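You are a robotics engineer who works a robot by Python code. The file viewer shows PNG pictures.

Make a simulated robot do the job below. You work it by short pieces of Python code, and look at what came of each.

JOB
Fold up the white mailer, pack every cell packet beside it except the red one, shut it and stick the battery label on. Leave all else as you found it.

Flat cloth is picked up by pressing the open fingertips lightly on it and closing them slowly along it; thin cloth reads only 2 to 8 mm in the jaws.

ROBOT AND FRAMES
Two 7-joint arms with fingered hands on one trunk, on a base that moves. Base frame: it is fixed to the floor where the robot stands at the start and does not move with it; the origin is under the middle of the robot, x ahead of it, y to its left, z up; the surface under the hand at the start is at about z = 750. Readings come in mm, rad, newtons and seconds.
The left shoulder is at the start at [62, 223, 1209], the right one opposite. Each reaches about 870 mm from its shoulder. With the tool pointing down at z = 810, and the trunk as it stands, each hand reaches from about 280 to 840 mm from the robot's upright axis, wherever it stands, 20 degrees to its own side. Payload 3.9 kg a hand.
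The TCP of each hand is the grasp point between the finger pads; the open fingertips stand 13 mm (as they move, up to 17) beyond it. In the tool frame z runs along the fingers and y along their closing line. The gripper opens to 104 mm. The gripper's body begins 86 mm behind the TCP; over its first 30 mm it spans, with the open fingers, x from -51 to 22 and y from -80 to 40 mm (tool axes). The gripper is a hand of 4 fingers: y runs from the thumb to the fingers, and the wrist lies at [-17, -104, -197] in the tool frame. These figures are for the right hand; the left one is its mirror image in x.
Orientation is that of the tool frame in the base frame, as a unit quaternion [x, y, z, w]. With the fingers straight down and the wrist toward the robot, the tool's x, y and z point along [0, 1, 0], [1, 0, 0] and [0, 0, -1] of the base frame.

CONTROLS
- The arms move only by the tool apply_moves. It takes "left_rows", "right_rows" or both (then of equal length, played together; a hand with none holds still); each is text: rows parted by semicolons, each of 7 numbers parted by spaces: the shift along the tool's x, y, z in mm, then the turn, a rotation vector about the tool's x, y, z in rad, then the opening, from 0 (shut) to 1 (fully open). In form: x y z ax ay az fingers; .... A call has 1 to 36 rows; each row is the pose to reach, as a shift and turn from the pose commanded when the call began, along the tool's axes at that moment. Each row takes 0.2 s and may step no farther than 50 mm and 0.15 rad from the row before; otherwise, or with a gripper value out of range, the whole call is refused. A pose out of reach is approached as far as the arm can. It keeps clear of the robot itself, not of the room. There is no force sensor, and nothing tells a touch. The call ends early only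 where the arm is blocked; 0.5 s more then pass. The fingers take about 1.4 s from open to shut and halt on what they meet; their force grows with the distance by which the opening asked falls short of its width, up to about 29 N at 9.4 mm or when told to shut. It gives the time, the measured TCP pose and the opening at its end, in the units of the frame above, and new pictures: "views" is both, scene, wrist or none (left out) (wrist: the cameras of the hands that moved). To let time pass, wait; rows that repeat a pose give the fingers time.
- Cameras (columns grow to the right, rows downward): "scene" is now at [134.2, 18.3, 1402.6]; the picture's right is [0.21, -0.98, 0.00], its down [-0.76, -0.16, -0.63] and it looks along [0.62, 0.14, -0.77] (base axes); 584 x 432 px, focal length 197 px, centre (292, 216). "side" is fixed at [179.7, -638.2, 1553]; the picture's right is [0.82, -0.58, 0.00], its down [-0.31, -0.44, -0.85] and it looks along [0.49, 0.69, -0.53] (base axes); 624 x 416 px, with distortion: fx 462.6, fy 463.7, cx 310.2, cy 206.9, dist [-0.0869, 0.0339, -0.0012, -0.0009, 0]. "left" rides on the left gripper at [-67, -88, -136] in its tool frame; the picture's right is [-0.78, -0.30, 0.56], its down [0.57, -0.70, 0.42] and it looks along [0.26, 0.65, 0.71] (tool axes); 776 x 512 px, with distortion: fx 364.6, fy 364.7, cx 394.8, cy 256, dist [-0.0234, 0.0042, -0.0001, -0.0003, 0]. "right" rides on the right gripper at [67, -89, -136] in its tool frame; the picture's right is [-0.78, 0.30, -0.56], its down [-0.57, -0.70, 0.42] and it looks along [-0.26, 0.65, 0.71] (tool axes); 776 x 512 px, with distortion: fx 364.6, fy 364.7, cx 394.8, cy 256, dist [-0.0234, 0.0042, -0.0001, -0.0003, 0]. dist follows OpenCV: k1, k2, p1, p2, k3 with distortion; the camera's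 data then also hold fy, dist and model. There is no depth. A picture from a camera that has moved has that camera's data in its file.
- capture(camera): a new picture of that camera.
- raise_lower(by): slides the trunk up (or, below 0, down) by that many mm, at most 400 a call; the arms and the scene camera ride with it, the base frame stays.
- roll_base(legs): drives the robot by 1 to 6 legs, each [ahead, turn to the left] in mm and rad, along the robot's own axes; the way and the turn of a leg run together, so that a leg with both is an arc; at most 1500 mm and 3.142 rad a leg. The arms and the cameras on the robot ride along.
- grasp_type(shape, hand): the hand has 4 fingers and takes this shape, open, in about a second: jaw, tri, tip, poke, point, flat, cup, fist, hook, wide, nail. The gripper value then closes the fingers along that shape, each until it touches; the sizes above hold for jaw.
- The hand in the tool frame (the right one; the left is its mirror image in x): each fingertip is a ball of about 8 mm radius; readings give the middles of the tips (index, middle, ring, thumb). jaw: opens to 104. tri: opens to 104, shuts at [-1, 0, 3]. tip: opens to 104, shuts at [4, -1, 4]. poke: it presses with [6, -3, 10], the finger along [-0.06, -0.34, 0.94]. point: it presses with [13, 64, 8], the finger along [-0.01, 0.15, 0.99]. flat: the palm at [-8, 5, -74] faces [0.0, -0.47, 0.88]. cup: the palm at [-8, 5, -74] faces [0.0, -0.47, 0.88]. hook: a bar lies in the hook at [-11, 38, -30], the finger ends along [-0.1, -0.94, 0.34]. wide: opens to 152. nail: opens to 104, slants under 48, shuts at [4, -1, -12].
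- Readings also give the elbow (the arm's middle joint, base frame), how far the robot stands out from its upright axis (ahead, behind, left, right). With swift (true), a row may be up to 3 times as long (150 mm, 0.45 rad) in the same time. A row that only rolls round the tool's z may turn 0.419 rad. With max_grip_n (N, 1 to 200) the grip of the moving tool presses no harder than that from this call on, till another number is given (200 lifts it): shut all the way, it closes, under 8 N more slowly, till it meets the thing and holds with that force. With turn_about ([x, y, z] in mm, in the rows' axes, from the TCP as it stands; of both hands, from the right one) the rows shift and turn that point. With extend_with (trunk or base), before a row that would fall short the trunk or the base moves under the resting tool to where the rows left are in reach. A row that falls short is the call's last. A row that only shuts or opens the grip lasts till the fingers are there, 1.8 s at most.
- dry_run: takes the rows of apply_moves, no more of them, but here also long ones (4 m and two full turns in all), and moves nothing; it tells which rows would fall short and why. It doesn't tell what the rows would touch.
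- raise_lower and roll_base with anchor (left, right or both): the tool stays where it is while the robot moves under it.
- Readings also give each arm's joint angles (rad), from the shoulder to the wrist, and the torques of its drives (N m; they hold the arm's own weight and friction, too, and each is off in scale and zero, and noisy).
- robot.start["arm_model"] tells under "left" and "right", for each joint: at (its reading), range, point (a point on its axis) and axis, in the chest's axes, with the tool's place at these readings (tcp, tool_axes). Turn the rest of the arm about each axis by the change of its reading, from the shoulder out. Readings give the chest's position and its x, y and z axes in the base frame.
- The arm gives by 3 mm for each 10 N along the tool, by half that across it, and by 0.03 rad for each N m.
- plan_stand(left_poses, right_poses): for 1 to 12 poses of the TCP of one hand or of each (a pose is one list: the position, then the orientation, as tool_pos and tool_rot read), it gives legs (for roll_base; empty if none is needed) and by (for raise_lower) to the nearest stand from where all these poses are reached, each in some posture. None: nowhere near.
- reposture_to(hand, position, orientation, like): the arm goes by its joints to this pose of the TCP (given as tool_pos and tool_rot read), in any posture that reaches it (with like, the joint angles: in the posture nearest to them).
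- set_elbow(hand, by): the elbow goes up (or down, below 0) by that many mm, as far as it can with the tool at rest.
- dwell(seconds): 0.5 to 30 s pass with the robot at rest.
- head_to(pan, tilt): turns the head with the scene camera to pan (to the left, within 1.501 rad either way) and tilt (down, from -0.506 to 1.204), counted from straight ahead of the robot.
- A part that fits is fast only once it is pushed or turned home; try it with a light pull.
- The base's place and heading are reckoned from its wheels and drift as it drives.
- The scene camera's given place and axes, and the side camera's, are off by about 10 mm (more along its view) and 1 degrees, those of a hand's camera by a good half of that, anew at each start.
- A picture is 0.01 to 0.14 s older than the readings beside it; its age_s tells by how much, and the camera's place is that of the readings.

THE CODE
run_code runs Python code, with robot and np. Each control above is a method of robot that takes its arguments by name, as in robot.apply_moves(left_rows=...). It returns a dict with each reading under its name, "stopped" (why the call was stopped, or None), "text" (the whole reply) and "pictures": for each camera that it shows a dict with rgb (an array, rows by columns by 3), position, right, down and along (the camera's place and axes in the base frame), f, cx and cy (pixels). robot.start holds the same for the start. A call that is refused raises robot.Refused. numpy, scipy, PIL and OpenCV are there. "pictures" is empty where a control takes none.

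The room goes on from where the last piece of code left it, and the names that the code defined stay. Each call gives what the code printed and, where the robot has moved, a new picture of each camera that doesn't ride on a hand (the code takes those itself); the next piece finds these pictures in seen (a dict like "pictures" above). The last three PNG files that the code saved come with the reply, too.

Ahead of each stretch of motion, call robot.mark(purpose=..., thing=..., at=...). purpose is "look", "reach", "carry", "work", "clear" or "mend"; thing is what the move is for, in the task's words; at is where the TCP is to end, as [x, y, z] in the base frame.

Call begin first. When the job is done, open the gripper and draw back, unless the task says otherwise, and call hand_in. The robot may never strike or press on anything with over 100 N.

Request:
begin()

```text
The code runs in /workdir/runs/start0.
clock: 0.0
left_tool_pos: [308.2, 520.2, 1020.1]
left_tool_rot: [0.707, 0.707, 0.0, 0.0]
left_gripper_width: 103.6
left_shape: jaw
left_fingertips: [[-12.4, 58.3, 3.0], [11.3, 59.9, 4.2], [35.1, 60.6, 0.7], [-0.4, -59.5, 0.9]]
left_joint angles: [-0.41, 0.578, 0.97, 2.377, 1.155, -1.71, -0.154]
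left_joint torques: [1.34, 9.98, 4.81, 4.04, -0.48, 0.61, 0.07]
left_elbow: [-30.6, 396.5, 993.7]
right_tool_pos: [485.3, -498.0, 1008.9]
right_tool_rot: [0.707, 0.707, 0.0, 0.0]
right_gripper_width: 103.4
right_shape: jaw
right_fingertips: [[11.8, 59.0, 3.0], [-10.8, 60.0, 3.7], [-35.5, 59.3, -0.1], [-0.2, -60.2, 1.0]]
right_joint angles: [-0.003, 0.794, 0.476, 2.028, 0.899, -1.569, 0.026]
right_joint torques: [9.27, 7.6, 5.56, 3.19, -0.68, 0.52, 0.06]
right_elbow: [96.7, -437.7, 1013.1]
trunk travel left (down, up): [-660.0, 280.0]
robot x, y, heading: [2.7, 0.7, -0.0]
stands out: [563.0, 235.0, 575.0, 550.0]
chest position: [0.3, 0.2, 1205.1]
chest axes: [[1.0, 0.0, -0.0001], [0.0, 1.0, 0.0], [0.0001, 0.0, 1.0]]
head pan, tilt: [0.215, 0.883]
at 0 s; pictures: scene, side
```

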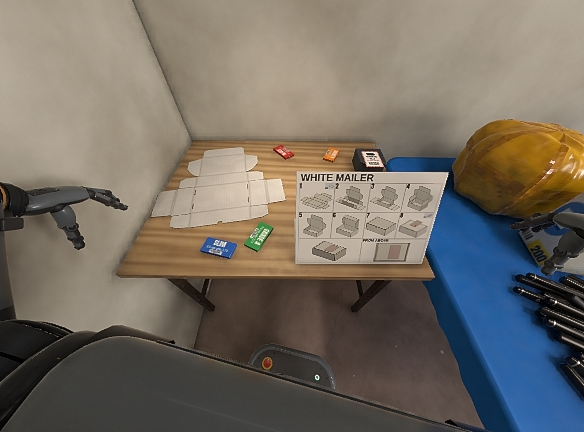

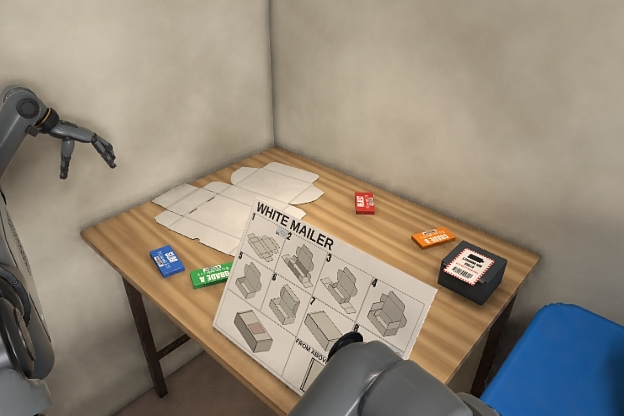

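```python
import cv2, json
from PIL import Image
print(robot.start.keys())
print(robot.start['text'])
P=robot.start['pictures']
print(P.keys())
for k,v in P.items():
    print(k,{a:b for a,b in v.items() if a!='rgb'})
print(robot.start['arm_model'])
def save(img,name,crop=None,s=1):
    if crop is not None:
        x0,y0,x1,y1=crop; img=img[y0:y1,x0:x1]
    if s!=1: img=cv2.resize(img,None,fx=s,fy=s,interpolation=cv2.INTER_CUBIC)
    Image.fromarray(img).save(name)
save(P['scene']['rgb'],'a.png',(285,160,460,275),7)
save(P['side']['rgb'],'b.png',(200,190,450,400),5)
save(P['scene']['rgb'],'c.png',(130,130,400,285),5)
```

```text
dict_keys(['stopped', 'text', 'clock', 'left_tool_pos', 'left_tool_rot', 'left_gripper_width', 'left_shape', 'left_fingertips', 'left_joint angles', 'left_joint torques', 'left_elbow', 'right_tool_pos', 'right_tool_rot', 'right_gripper_width', 'right_shape', 'right_fingertips', 'right_joint angles', 'right_joint torques', 'right_elbow', 'trunk travel left (down, up)', 'robot x, y, heading', 'stands out', 'chest position', 'chest axes', 'head pan, tilt', 'pictures', 'arm_model'])
clock: 0.0
left_tool_pos: [308.2, 520.2, 1020.1]
left_tool_rot: [0.707, 0.707, 0.0, 0.0]
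left_gripper_width: 103.6
left_shape: jaw
left_fingertips: [[-12.4, 58.3, 3.0], [11.3, 59.9, 4.2], [35.1, 60.6, 0.7], [-0.4, -59.5, 0.9]]
left_joint angles: [-0.41, 0.578, 0.97, 2.377, 1.155, -1.71, -0.154]
left_joint torques: [1.34, 9.98, 4.81, 4.04, -0.48, 0.61, 0.07]
left_elbow: [-30.6, 396.5, 993.7]
right_tool_pos: [485.3, -498.0, 1008.9]
right_tool_rot: [0.707, 0.707, 0.0, 0.0]
right_gripper_width: 103.4
right_shape: jaw
right_fingertips: [[11.8, 59.0, 3.0], [-10.8, 60.0, 3.7], [-35.5, 59.3, -0.1], [-0.2, -60.2, 1.0]]
right_joint angles: [-0.003, 0.794, 0.476, 2.028, 0.899, -1.569, 0.026]
right_joint torques: [9.27, 7.6, 5.56, 3.19, -0.68, 0.52, 0.06]
right_elbow: [96.7, -437.7, 1013.1]
trunk travel left (down, up): [-660.0, 280.0]
robot x, y, heading: [2.7, 0.7, -0.0]
stands out: [563.0, 235.0, 575.0, 550.0]
chest position: [0.3, 0.2, 1205.1]
chest axes: [[1.0, 0.0, -0.0001], [0.0, 1.0, 0.0], [0.0001, 0.0, 1.0]]
head pan, tilt: [0.215, 0.883]
dict_keys(['scene', 'right', 'left', 'side'])
scene {'position': array([ 134.2,   18.3, 1402.6]), 'right': array([ 0.2132, -0.977 ,  0.    ]), 'down': array([-0.7554, -0.1648, -0.6342]), 'along': array([ 0.6196,  0.1352, -0.7731]), 'f': 197.4, 'cx': 292.0, 'cy': 216.0, 'age_s': 0.094}
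right {'position': array([ 397.7, -430.5, 1143.9]), 'right': array([ 0.2974, -0.7756,  0.5567]), 'down': array([-0.7012, -0.5733, -0.4239]), 'along': array([ 0.648 , -0.2643, -0.7144]), 'f': 364.6, 'cx': 394.8, 'cy': 256.0, 'fy': 364.7, 'dist': array([-0.0234,  0.0042, -0.0001, -0.0003,  0.    ]), 'model': 'radial', 'age_s': 0.095}
left {'position': array([ 219.4,  453. , 1156.4]), 'right': array([-0.2953, -0.7764, -0.5569]), 'down': array([-0.7024,  0.5715, -0.4243]), 'along': array([ 0.6477,  0.2658, -0.714 ]), 'f': 364.6, 'cx': 394.8, 'cy': 256.0, 'fy': 364.7, 'dist': array([-0.0234,  0.0042, -0.0001, -0.0003,  0.    ]), 'model': 'radial', 'age_s': 0.093}
side {'position': array([ 179.7, -638.2, 1553. ]), 'right': array([ 0.8179, -0.5753,  0.    ]), 'down': array([-0.3076, -0.4373, -0.8451]), 'along': array([ 0.4862,  0.6912, -0.5347]), 'f': 462.6, 'cx': 310.2, 'cy': 206.9, 'fy': 463.7, 'dist': array([-0.0869,  0.0339, -0.0012, -0.0009,  0.    ]), 'model': 'radial', 'age_s': 0.112}
{'left': {'at': [-0.41068, 0.5784, 0.96988, 2.37644, 1.15541, -1.70972, -0.15272], 'range': [[-1.15192, 2.96706], [-0.40143, 2.56563], [-2.56563, 2.56563], [0.03491, 2.51327], [-2.86234, 2.86234], [-2.00713, 2.00713], [-3.00197, 3.00197]], 'point': [[69.9, 153.5, 0.1], [61.7, 222.5, 1.7], [28.4, 267.9, -64.3], [-31.2, 396.5, -211.9], [50.2, 440.2, -146.6], [204.6, 536.1, 9.8], [237.7, 536.1, -34.1]], 'axis': [[0.0, -0.9553, -0.2955], [0.9169, 0.118, -0.3813], [0.3838, -0.523, 0.761], [0.6943, -0.3799, -0.6113], [-0.6985, -0.1512, -0.6994], [0.1217, -0.9883, 0.0921], [-0.6017, 0.0004, 0.7987]], 'slides': [False, False, False, False, False, False, False], 'tcp': [309.0, 519.2, -186.7], 'tool_axes': [[-0.0001, 1.0, -0.0006], [1.0, 0.0001, -0.0001], [-0.0001, -0.0006, -1.0]]}, 'right': {'at': [-0.00384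, 0.79412, 0.47682, 2.02842, 0.89902, -1.56923, 0.02566], 'range': [[-1.15192, 2.96706], [-0.40143, 2.56563], [-2.56563, 2.56563], [0.03491, 2.51327], [-2.86234, 2.86234], [-2.00713, 2.00713], [-3.00197, 3.00197]], 'point': [[69.9, -153.5, 0.1], [69.8, -223.1, 0.1], [69.5, -284.9, -60.7], [95.3, -438.9, -192.9], [194.1, -459.4, -141.9], [380.6, -515.0, -1.8], [413.7, -515.0, -45.7]], 'axis': [[0.0, -0.9553, 0.2955], [-1.0, 0.0011, 0.0036], [-0.0034, -0.7133, -0.7009], [-0.4573, -0.6222, 0.6354], [0.7992, 0.0257, 0.6005], [0.0206, -0.9997, 0.0154], [0.6019, 0.0001, -0.7986]], 'slides': [False, False, False, False, False, False, False], 'tcp': [485.1, -498.2, -198.3], 'tool_axes': [[-0.0001, 1.0, 0.0], [1.0, 0.0001, 0.0001], [0.0001, 0.0, -1.0]]}}
at 0 s; pictures: a.png, b.png, c.png
```

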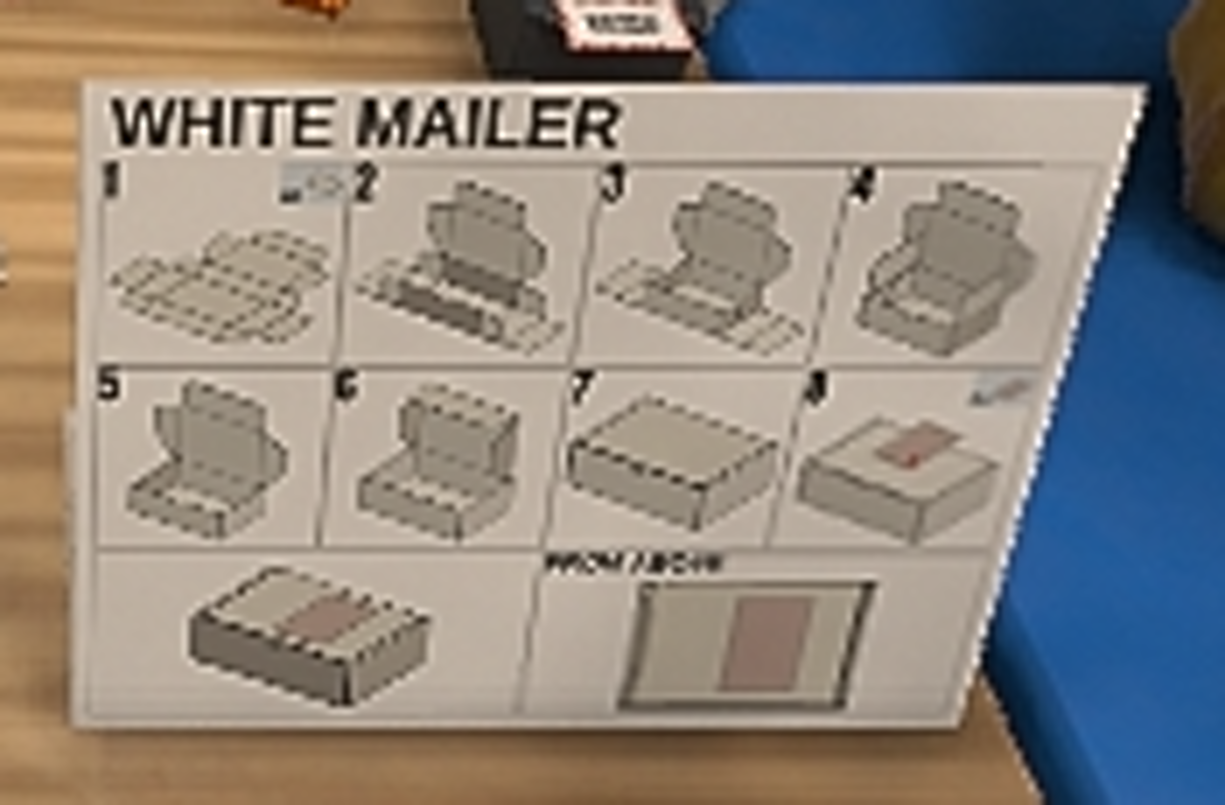

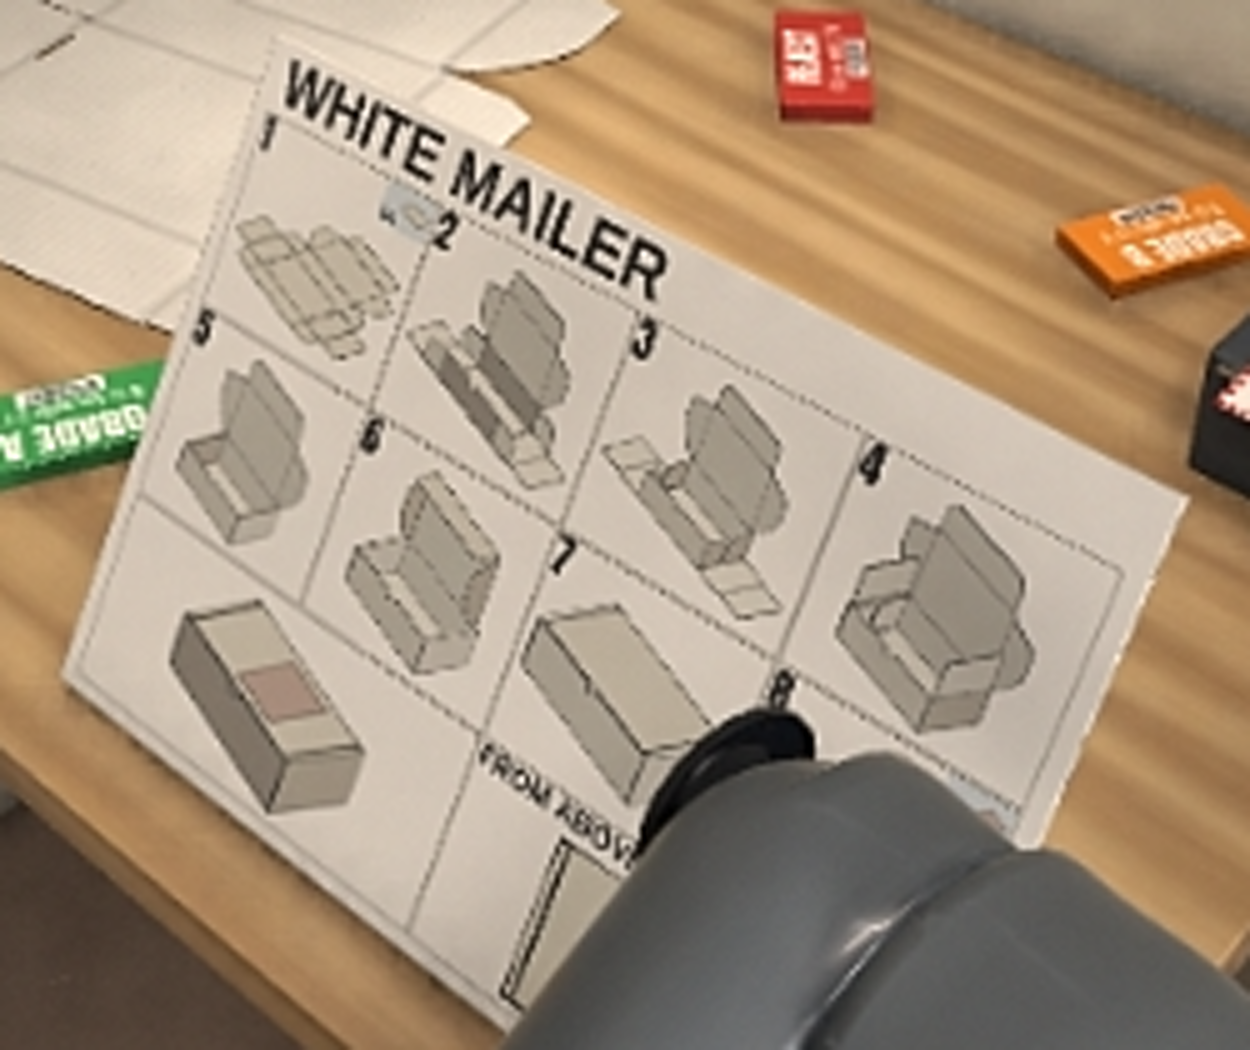

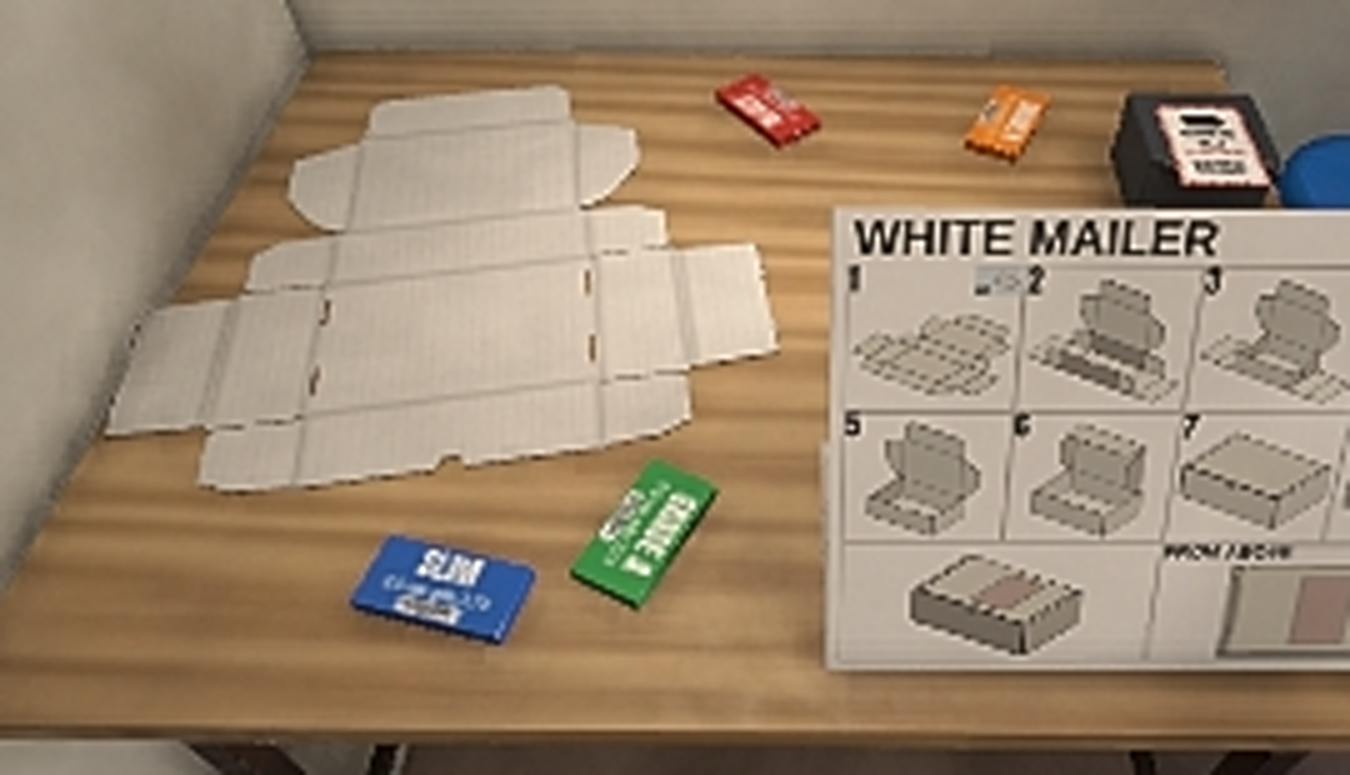

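```python
save(P['left']['rgb'],'a.png',None,2)
save(P['right']['rgb'],'b.png',None,2)
save(P['side']['rgb'],'c.png',(130,140,360,310),6)
```

```text
at 0 s; pictures: a.png, b.png, c.png
```

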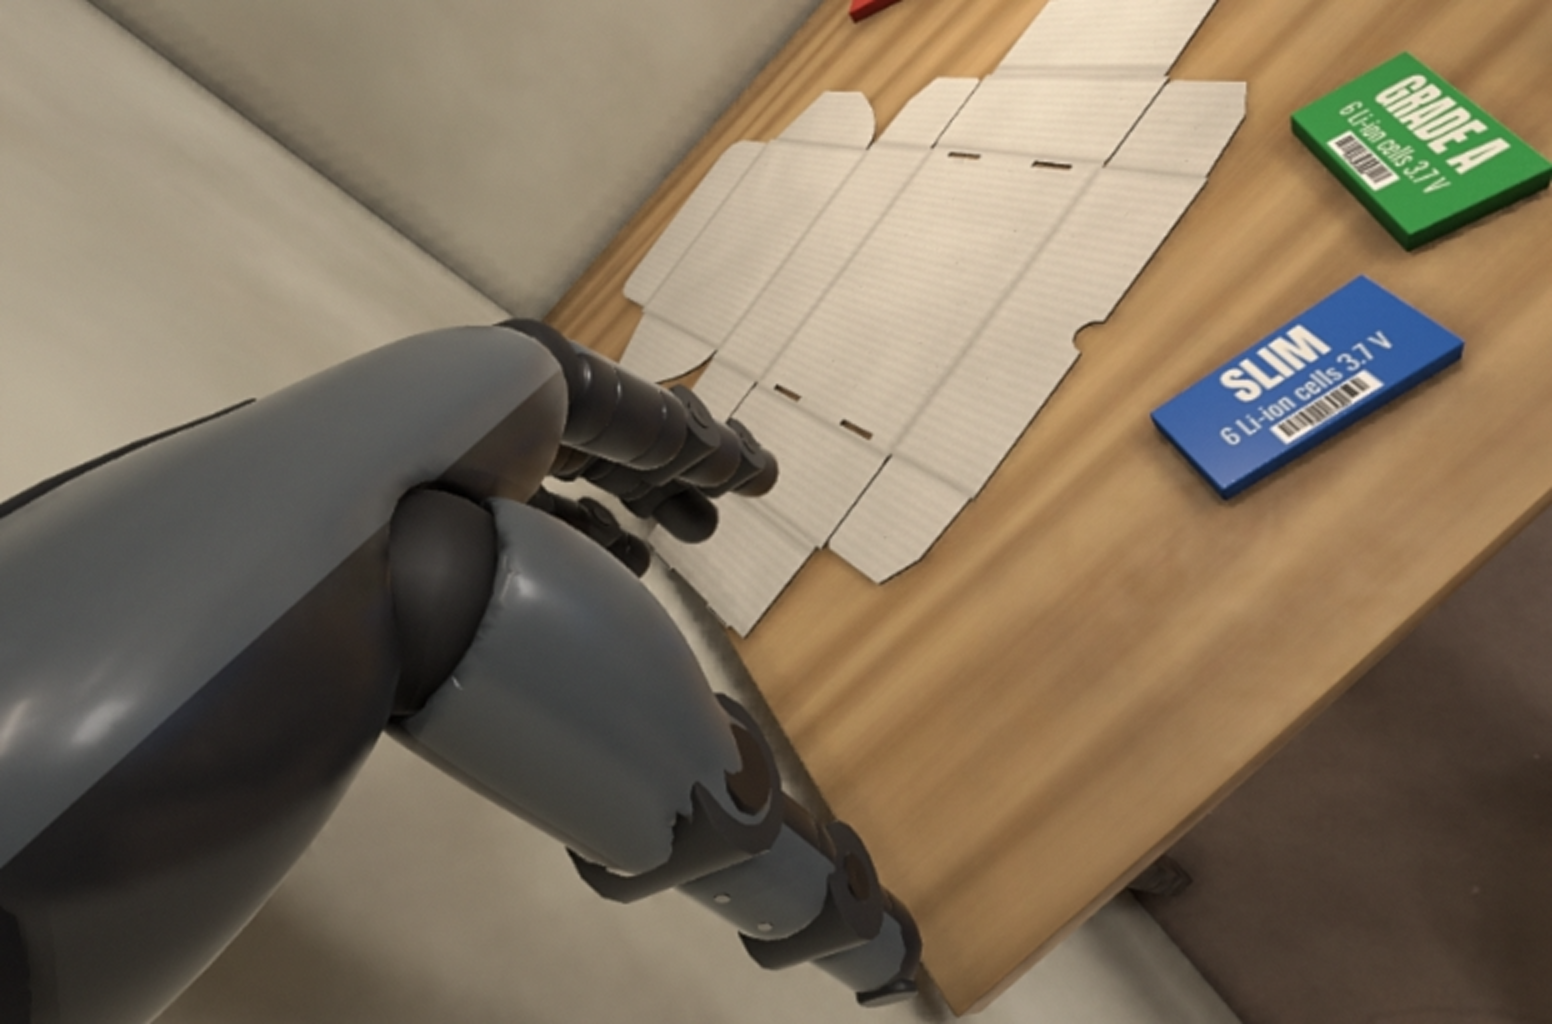

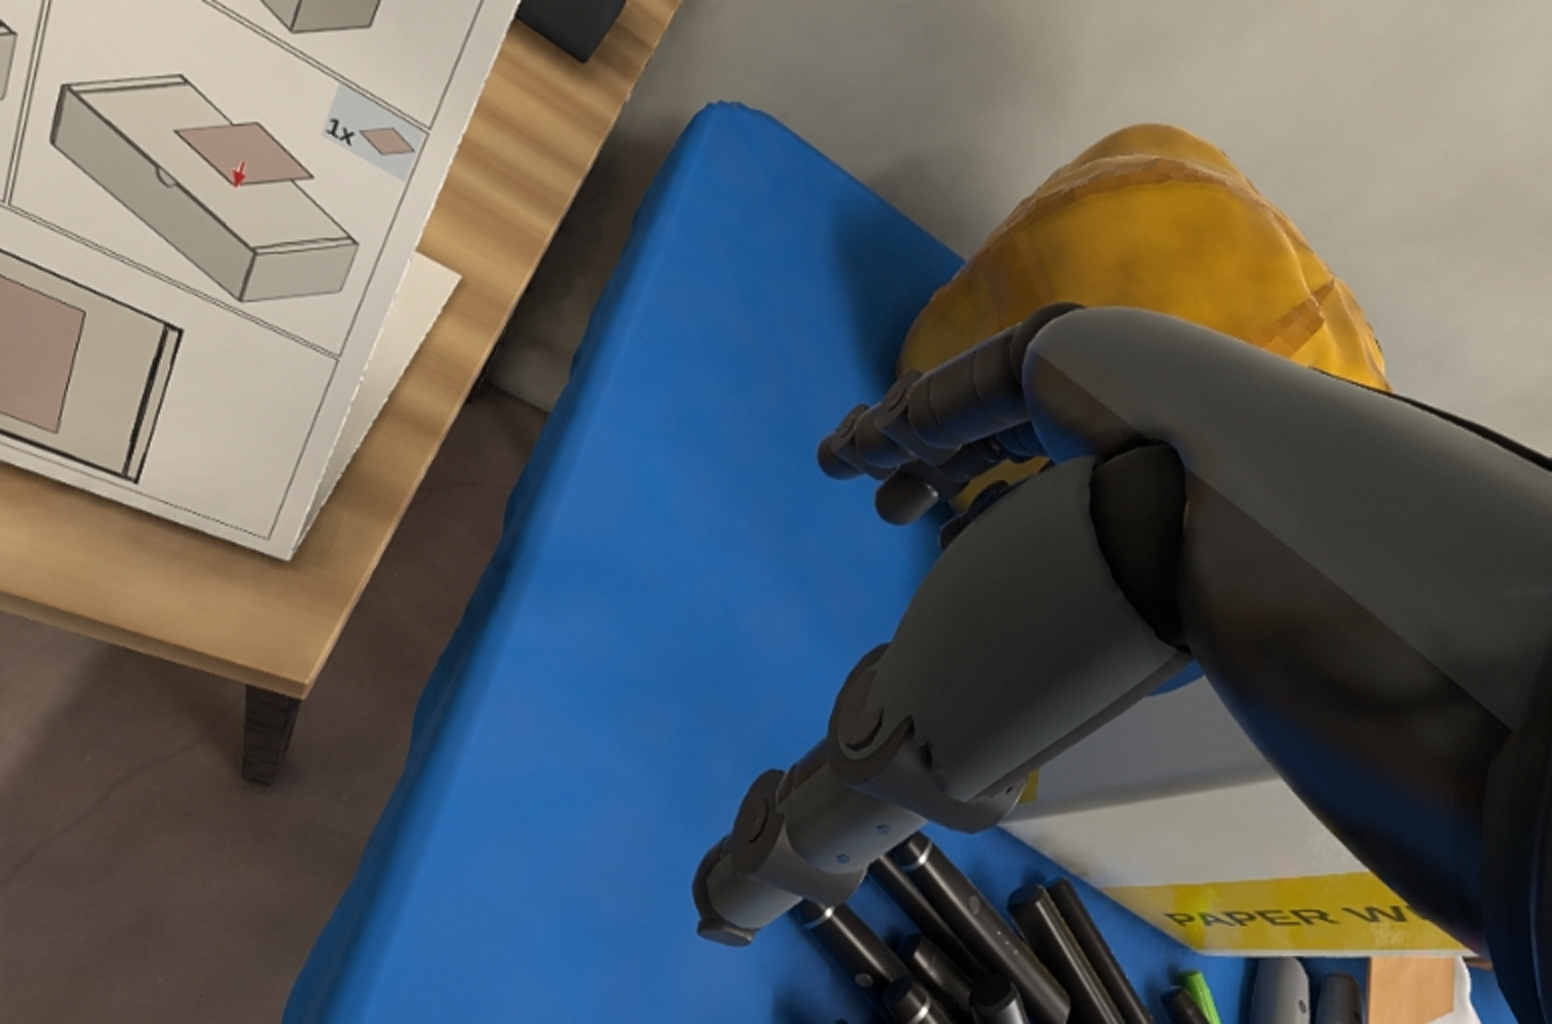

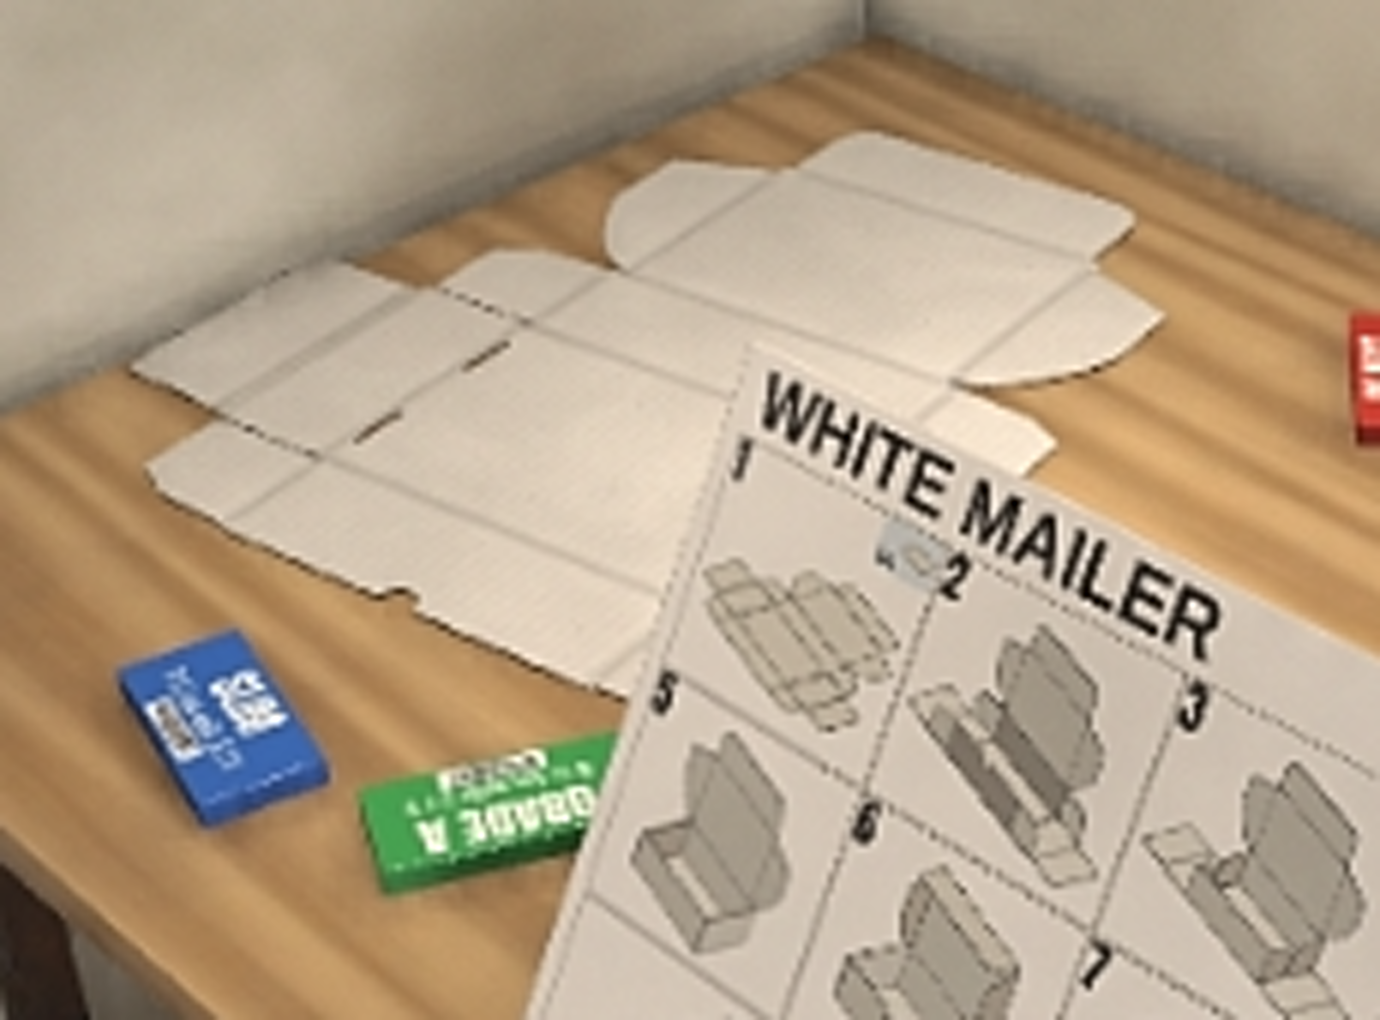

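```python
from scipy.spatial.transform import Rotation as Rot
def camK(c):
    K=np.array([[c['f'],0,c['cx']],[0,c.get('fy',c['f']),c['cy']],[0,0,1.]])
    d=np.array(c.get('dist',np.zeros(5)),float)
    R=np.array([c['right'],c['down'],c['along']],float)
    return K,d,R,np.array(c['position'],float)
def proj(c,X):
    K,d,R,p=camK(c)
    X=np.asarray(X,float); sh=X.shape[:-1]
    Y=(X.reshape(-1,3)-p)@R.T
    x=Y[:,0]/Y[:,2]; y=Y[:,1]/Y[:,2]
    r2=x*x+y*y
    k=1+d[0]*r2+d[1]*r2*r2+d[4]*r2**3
    xd=x*k+2*d[2]*x*y+d[3]*(r2+2*x*x); yd=y*k+d[2]*(r2+2*y*y)+2*d[3]*x*y
    uv=np.stack([K[0,0]*xd+K[0,2],K[1,1]*yd+K[1,2]],-1)
    uv[Y[:,2]<=1]=-1e4
    return uv.reshape(sh+(2,))
def ray(c,uv):
    K,d,R,p=camK(c)
    n=cv2.undistortPoints(np.array(uv,float).reshape(-1,1,2),K,d).reshape(-1,2)
    v=np.c_[n,np.ones(len(n))]@R
    return p,v/np.linalg.norm(v,axis=1,keepdims=True)
def onz(c,uv,z):
    p,v=ray(c,uv)
    t=(z-p[2])/v[:,2]
    return p+v*t[:,None]
def tri(obs):
    A=np.zeros((3,3));b=np.zeros(3);L=[]
    for c,uv in obs:
        p,v=ray(c,uv);v=v[0]
        M=np.eye(3)-np.outer(v,v);A+=M;b+=M@p;L.append((M,p))
    X=np.linalg.solve(A,b)
    return X,[np.linalg.norm(M@(X-p)) for M,p in L]
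def top(c,x0,x1,y0,y1,z,s=2,grid=50):
    xs=np.arange(x1,x0,-1/s); ys=np.arange(y1,y0,-1/s)
    X,Y=np.meshgrid(xs,ys,indexing='ij')
    uv=proj(c,np.stack([X,Y,np.full_like(X,z)],-1)).astype(np.float32)
    im=cv2.remap(c['rgb'],uv[...,0],uv[...,1],cv2.INTER_CUBIC)
    if grid:
        for x in range(int(np.ceil(x0/grid))*grid,int(x1),grid):
            r=int((x1-x)*s); cv2.line(im,(0,r),(12,r),(255,0,0),1); cv2.putText(im,str(x),(14,r+4),0,0.4,(255,0,0),1)
            for y in range(int(np.ceil(y0/grid))*grid,int(y1),grid):
                cc=int((y1-y)*s); cv2.drawMarker(im,(cc,r),(255,0,0),cv2.MARKER_CROSS,7,1)
        for y in range(int(np.ceil(y0/grid))*grid,int(y1),grid):
            cc=int((y1-y)*s); cv2.putText(im,str(y),(cc-12,14),0,0.4,(255,0,0),1)
    return im
save(top(P['scene'],300,1050,-450,750,750,1.2),'a.png')
save(top(P['side'],300,1050,-450,750,750,1.2),'b.png')
save(top(P['left'],300,1050,-450,750,750,1.2),'c.png')
```

```text
at 0 s; pictures: a.png, b.png, c.png
```

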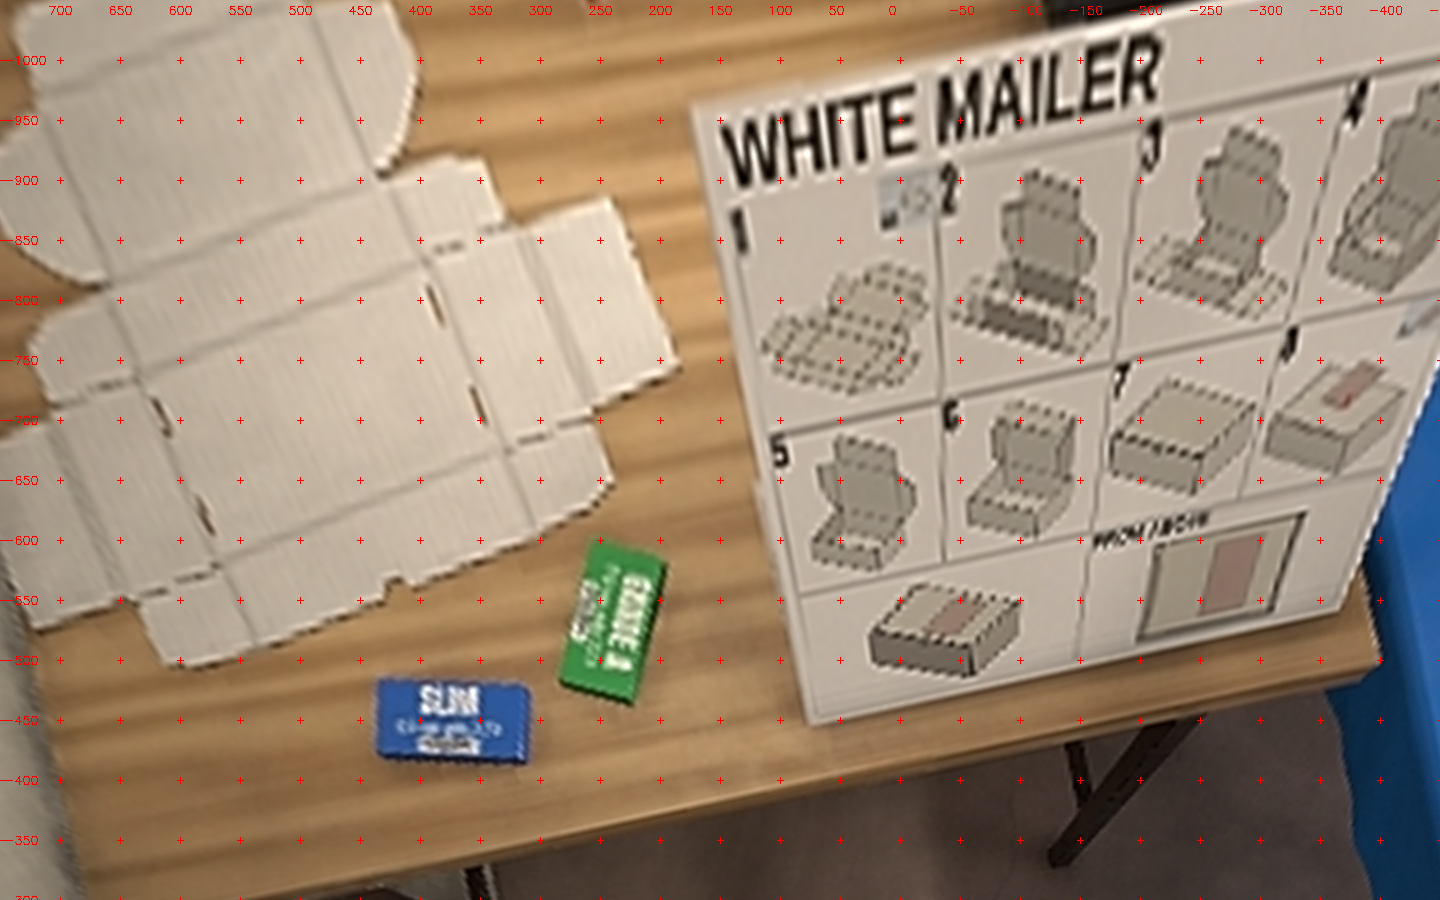

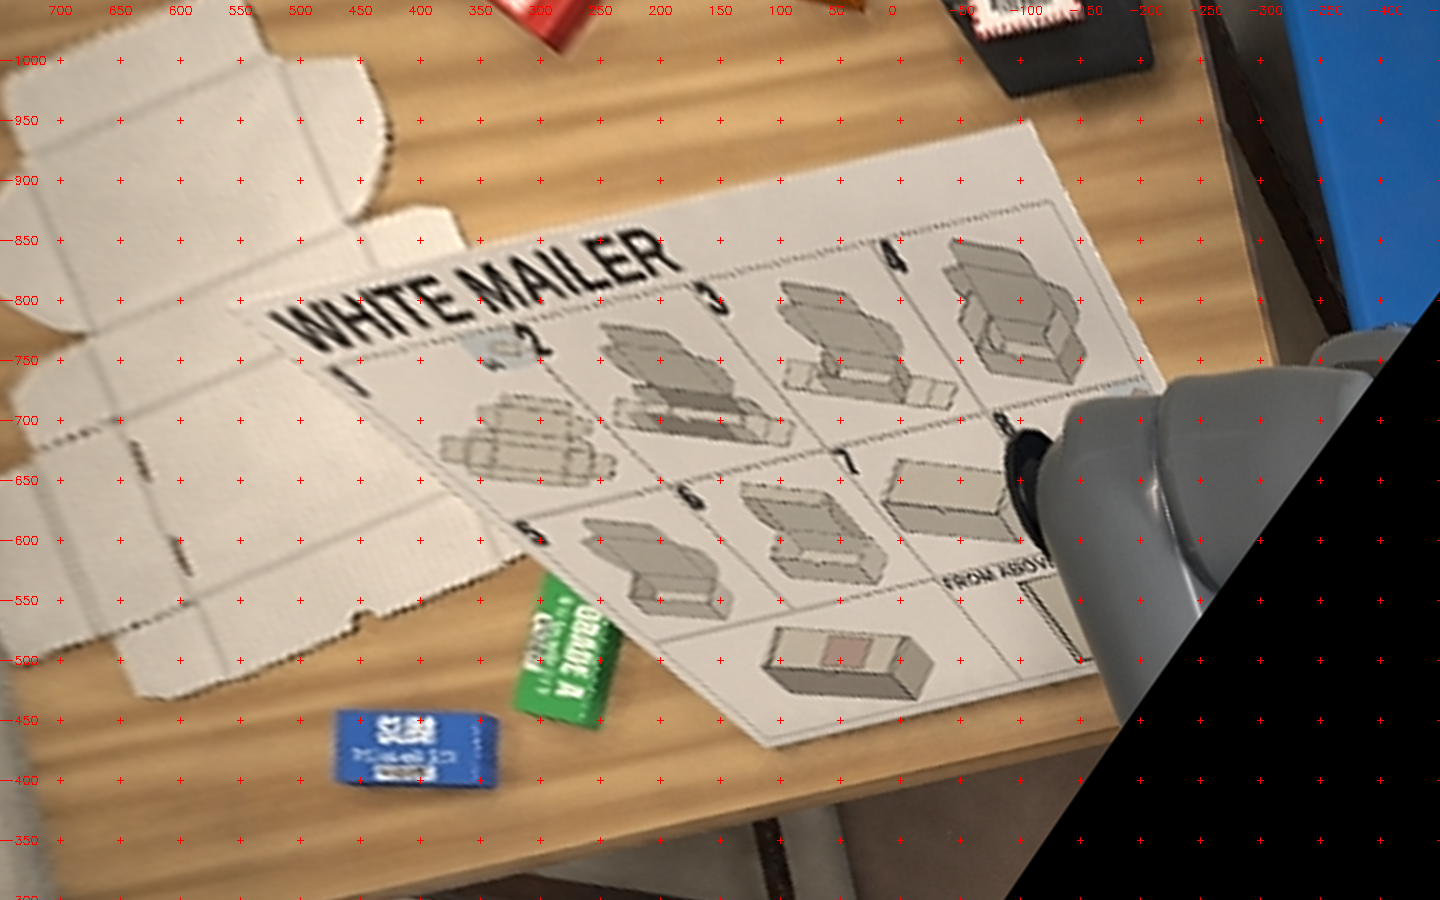

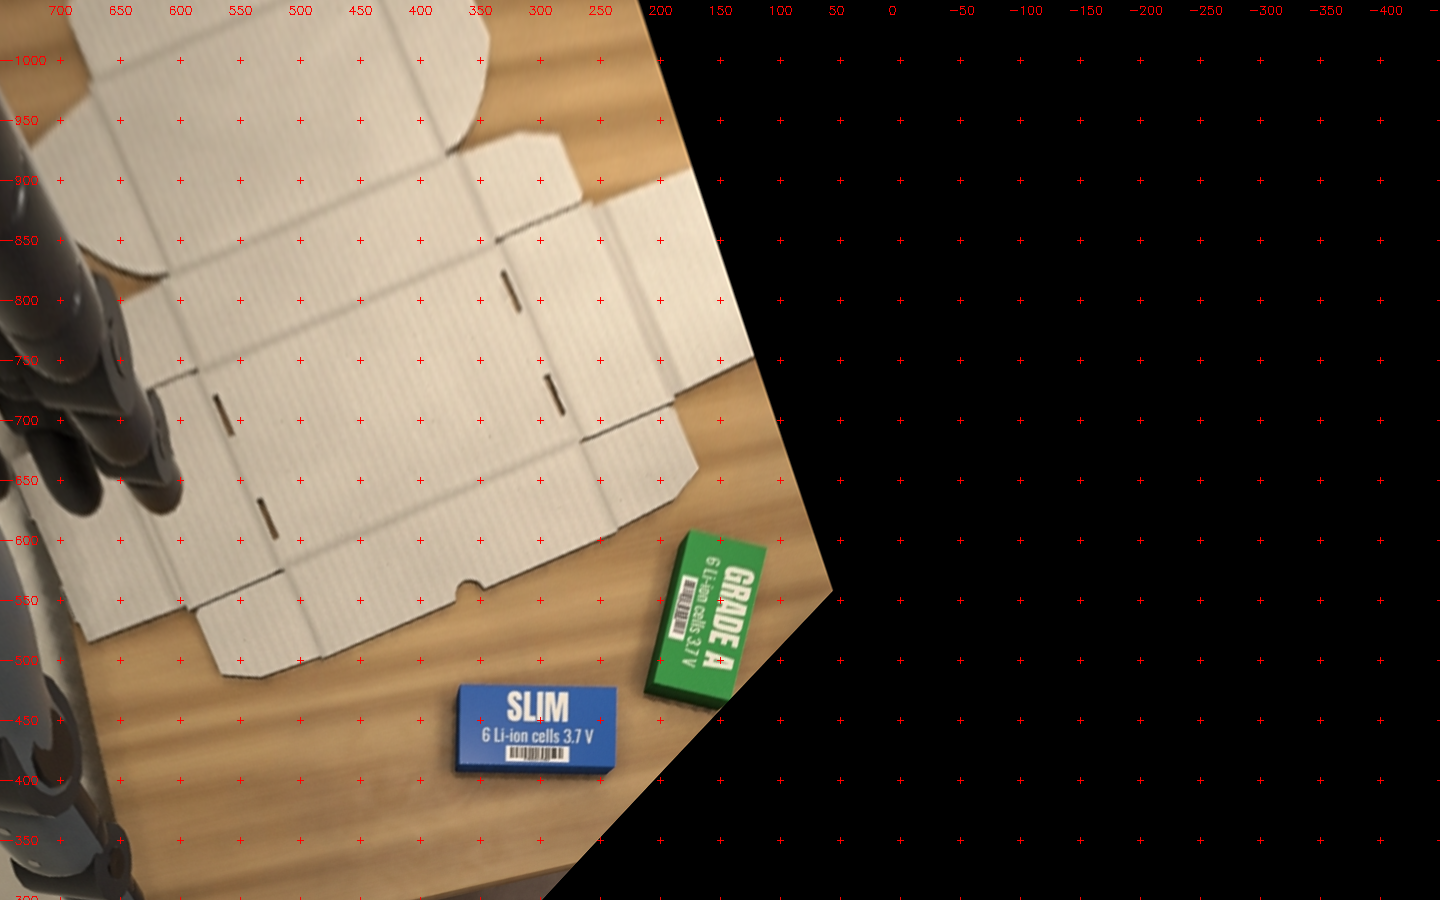

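```python
S,D,L,Rr=P['scene'],P['side'],P['left'],P['right']
def fromtop(c,px,x1=1050,y1=750,s=1.2,z=750):
    return proj(c,np.array([x1-px[1]/s,y1-px[0]/s,z]))
pts={'slotLF':((205,515),(181,556),(268,519)),'slotLB':((162,416),(140,461),(224,415)),'notch':((393,578),(362,611),(469,581)),
'cornerLF':((218,566),(194,603),(284,570)),'cornerLB':((138,379),(117,419),(198,370)),'lidL':((108,285),(86,333),(168,275)),'lidR':((390,175),(355,222),(457,150))}
for k,(a,b,c) in pts.items():
    print(k,tri([(S,fromtop(S,a)),(D,fromtop(D,b)),(L,fromtop(L,c))]))
save(top(P['scene'],250,1200,-450,750,810,1.1),'a.png')
save(top(P['side'],250,1200,-450,750,810,1.1),'b.png')
save(top(P['left'],350,1050,100,750,810,2),'c.png')
```

```text
slotLF (array([563.65251637, 517.58139568, 809.73503421]), [np.float64(10.965428817823046), np.float64(7.4183458920978955), np.float64(3.561744002600429)])
slotLB (array([637.15423322, 548.87059426, 810.36416231]), [np.float64(10.966061654296313), np.float64(7.569258771948122), np.float64(3.4092537037353656)])
notch (array([518.08888821, 375.25393207, 810.9991357 ]), [np.float64(10.030158428665368), np.float64(6.249997476721267), np.float64(4.06886508314253)])
cornerLF (array([525.99402207, 506.47756196, 810.62474617]), [np.float64(10.58164254658396), np.float64(7.1163014466013985), np.float64(3.542921848470432)])
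cornerLB (array([668.82196022, 568.001073  , 809.38505952]), [np.float64(9.275263332193358), np.float64(6.668898978408037), np.float64(2.714099534354641)])
lidL (array([734.87842892, 588.35447683, 811.60305412]), [np.float64(10.133563466664297), np.float64(7.041764925316474), np.float64(3.1138425192269965)])
lidR (array([822.19101869, 381.73363276, 809.99567326]), [np.float64(7.622312670847087), np.float64(6.913017302867686), np.float64(0.7270670275670525)])
at 0 s; pictures: a.png, b.png, c.png
```

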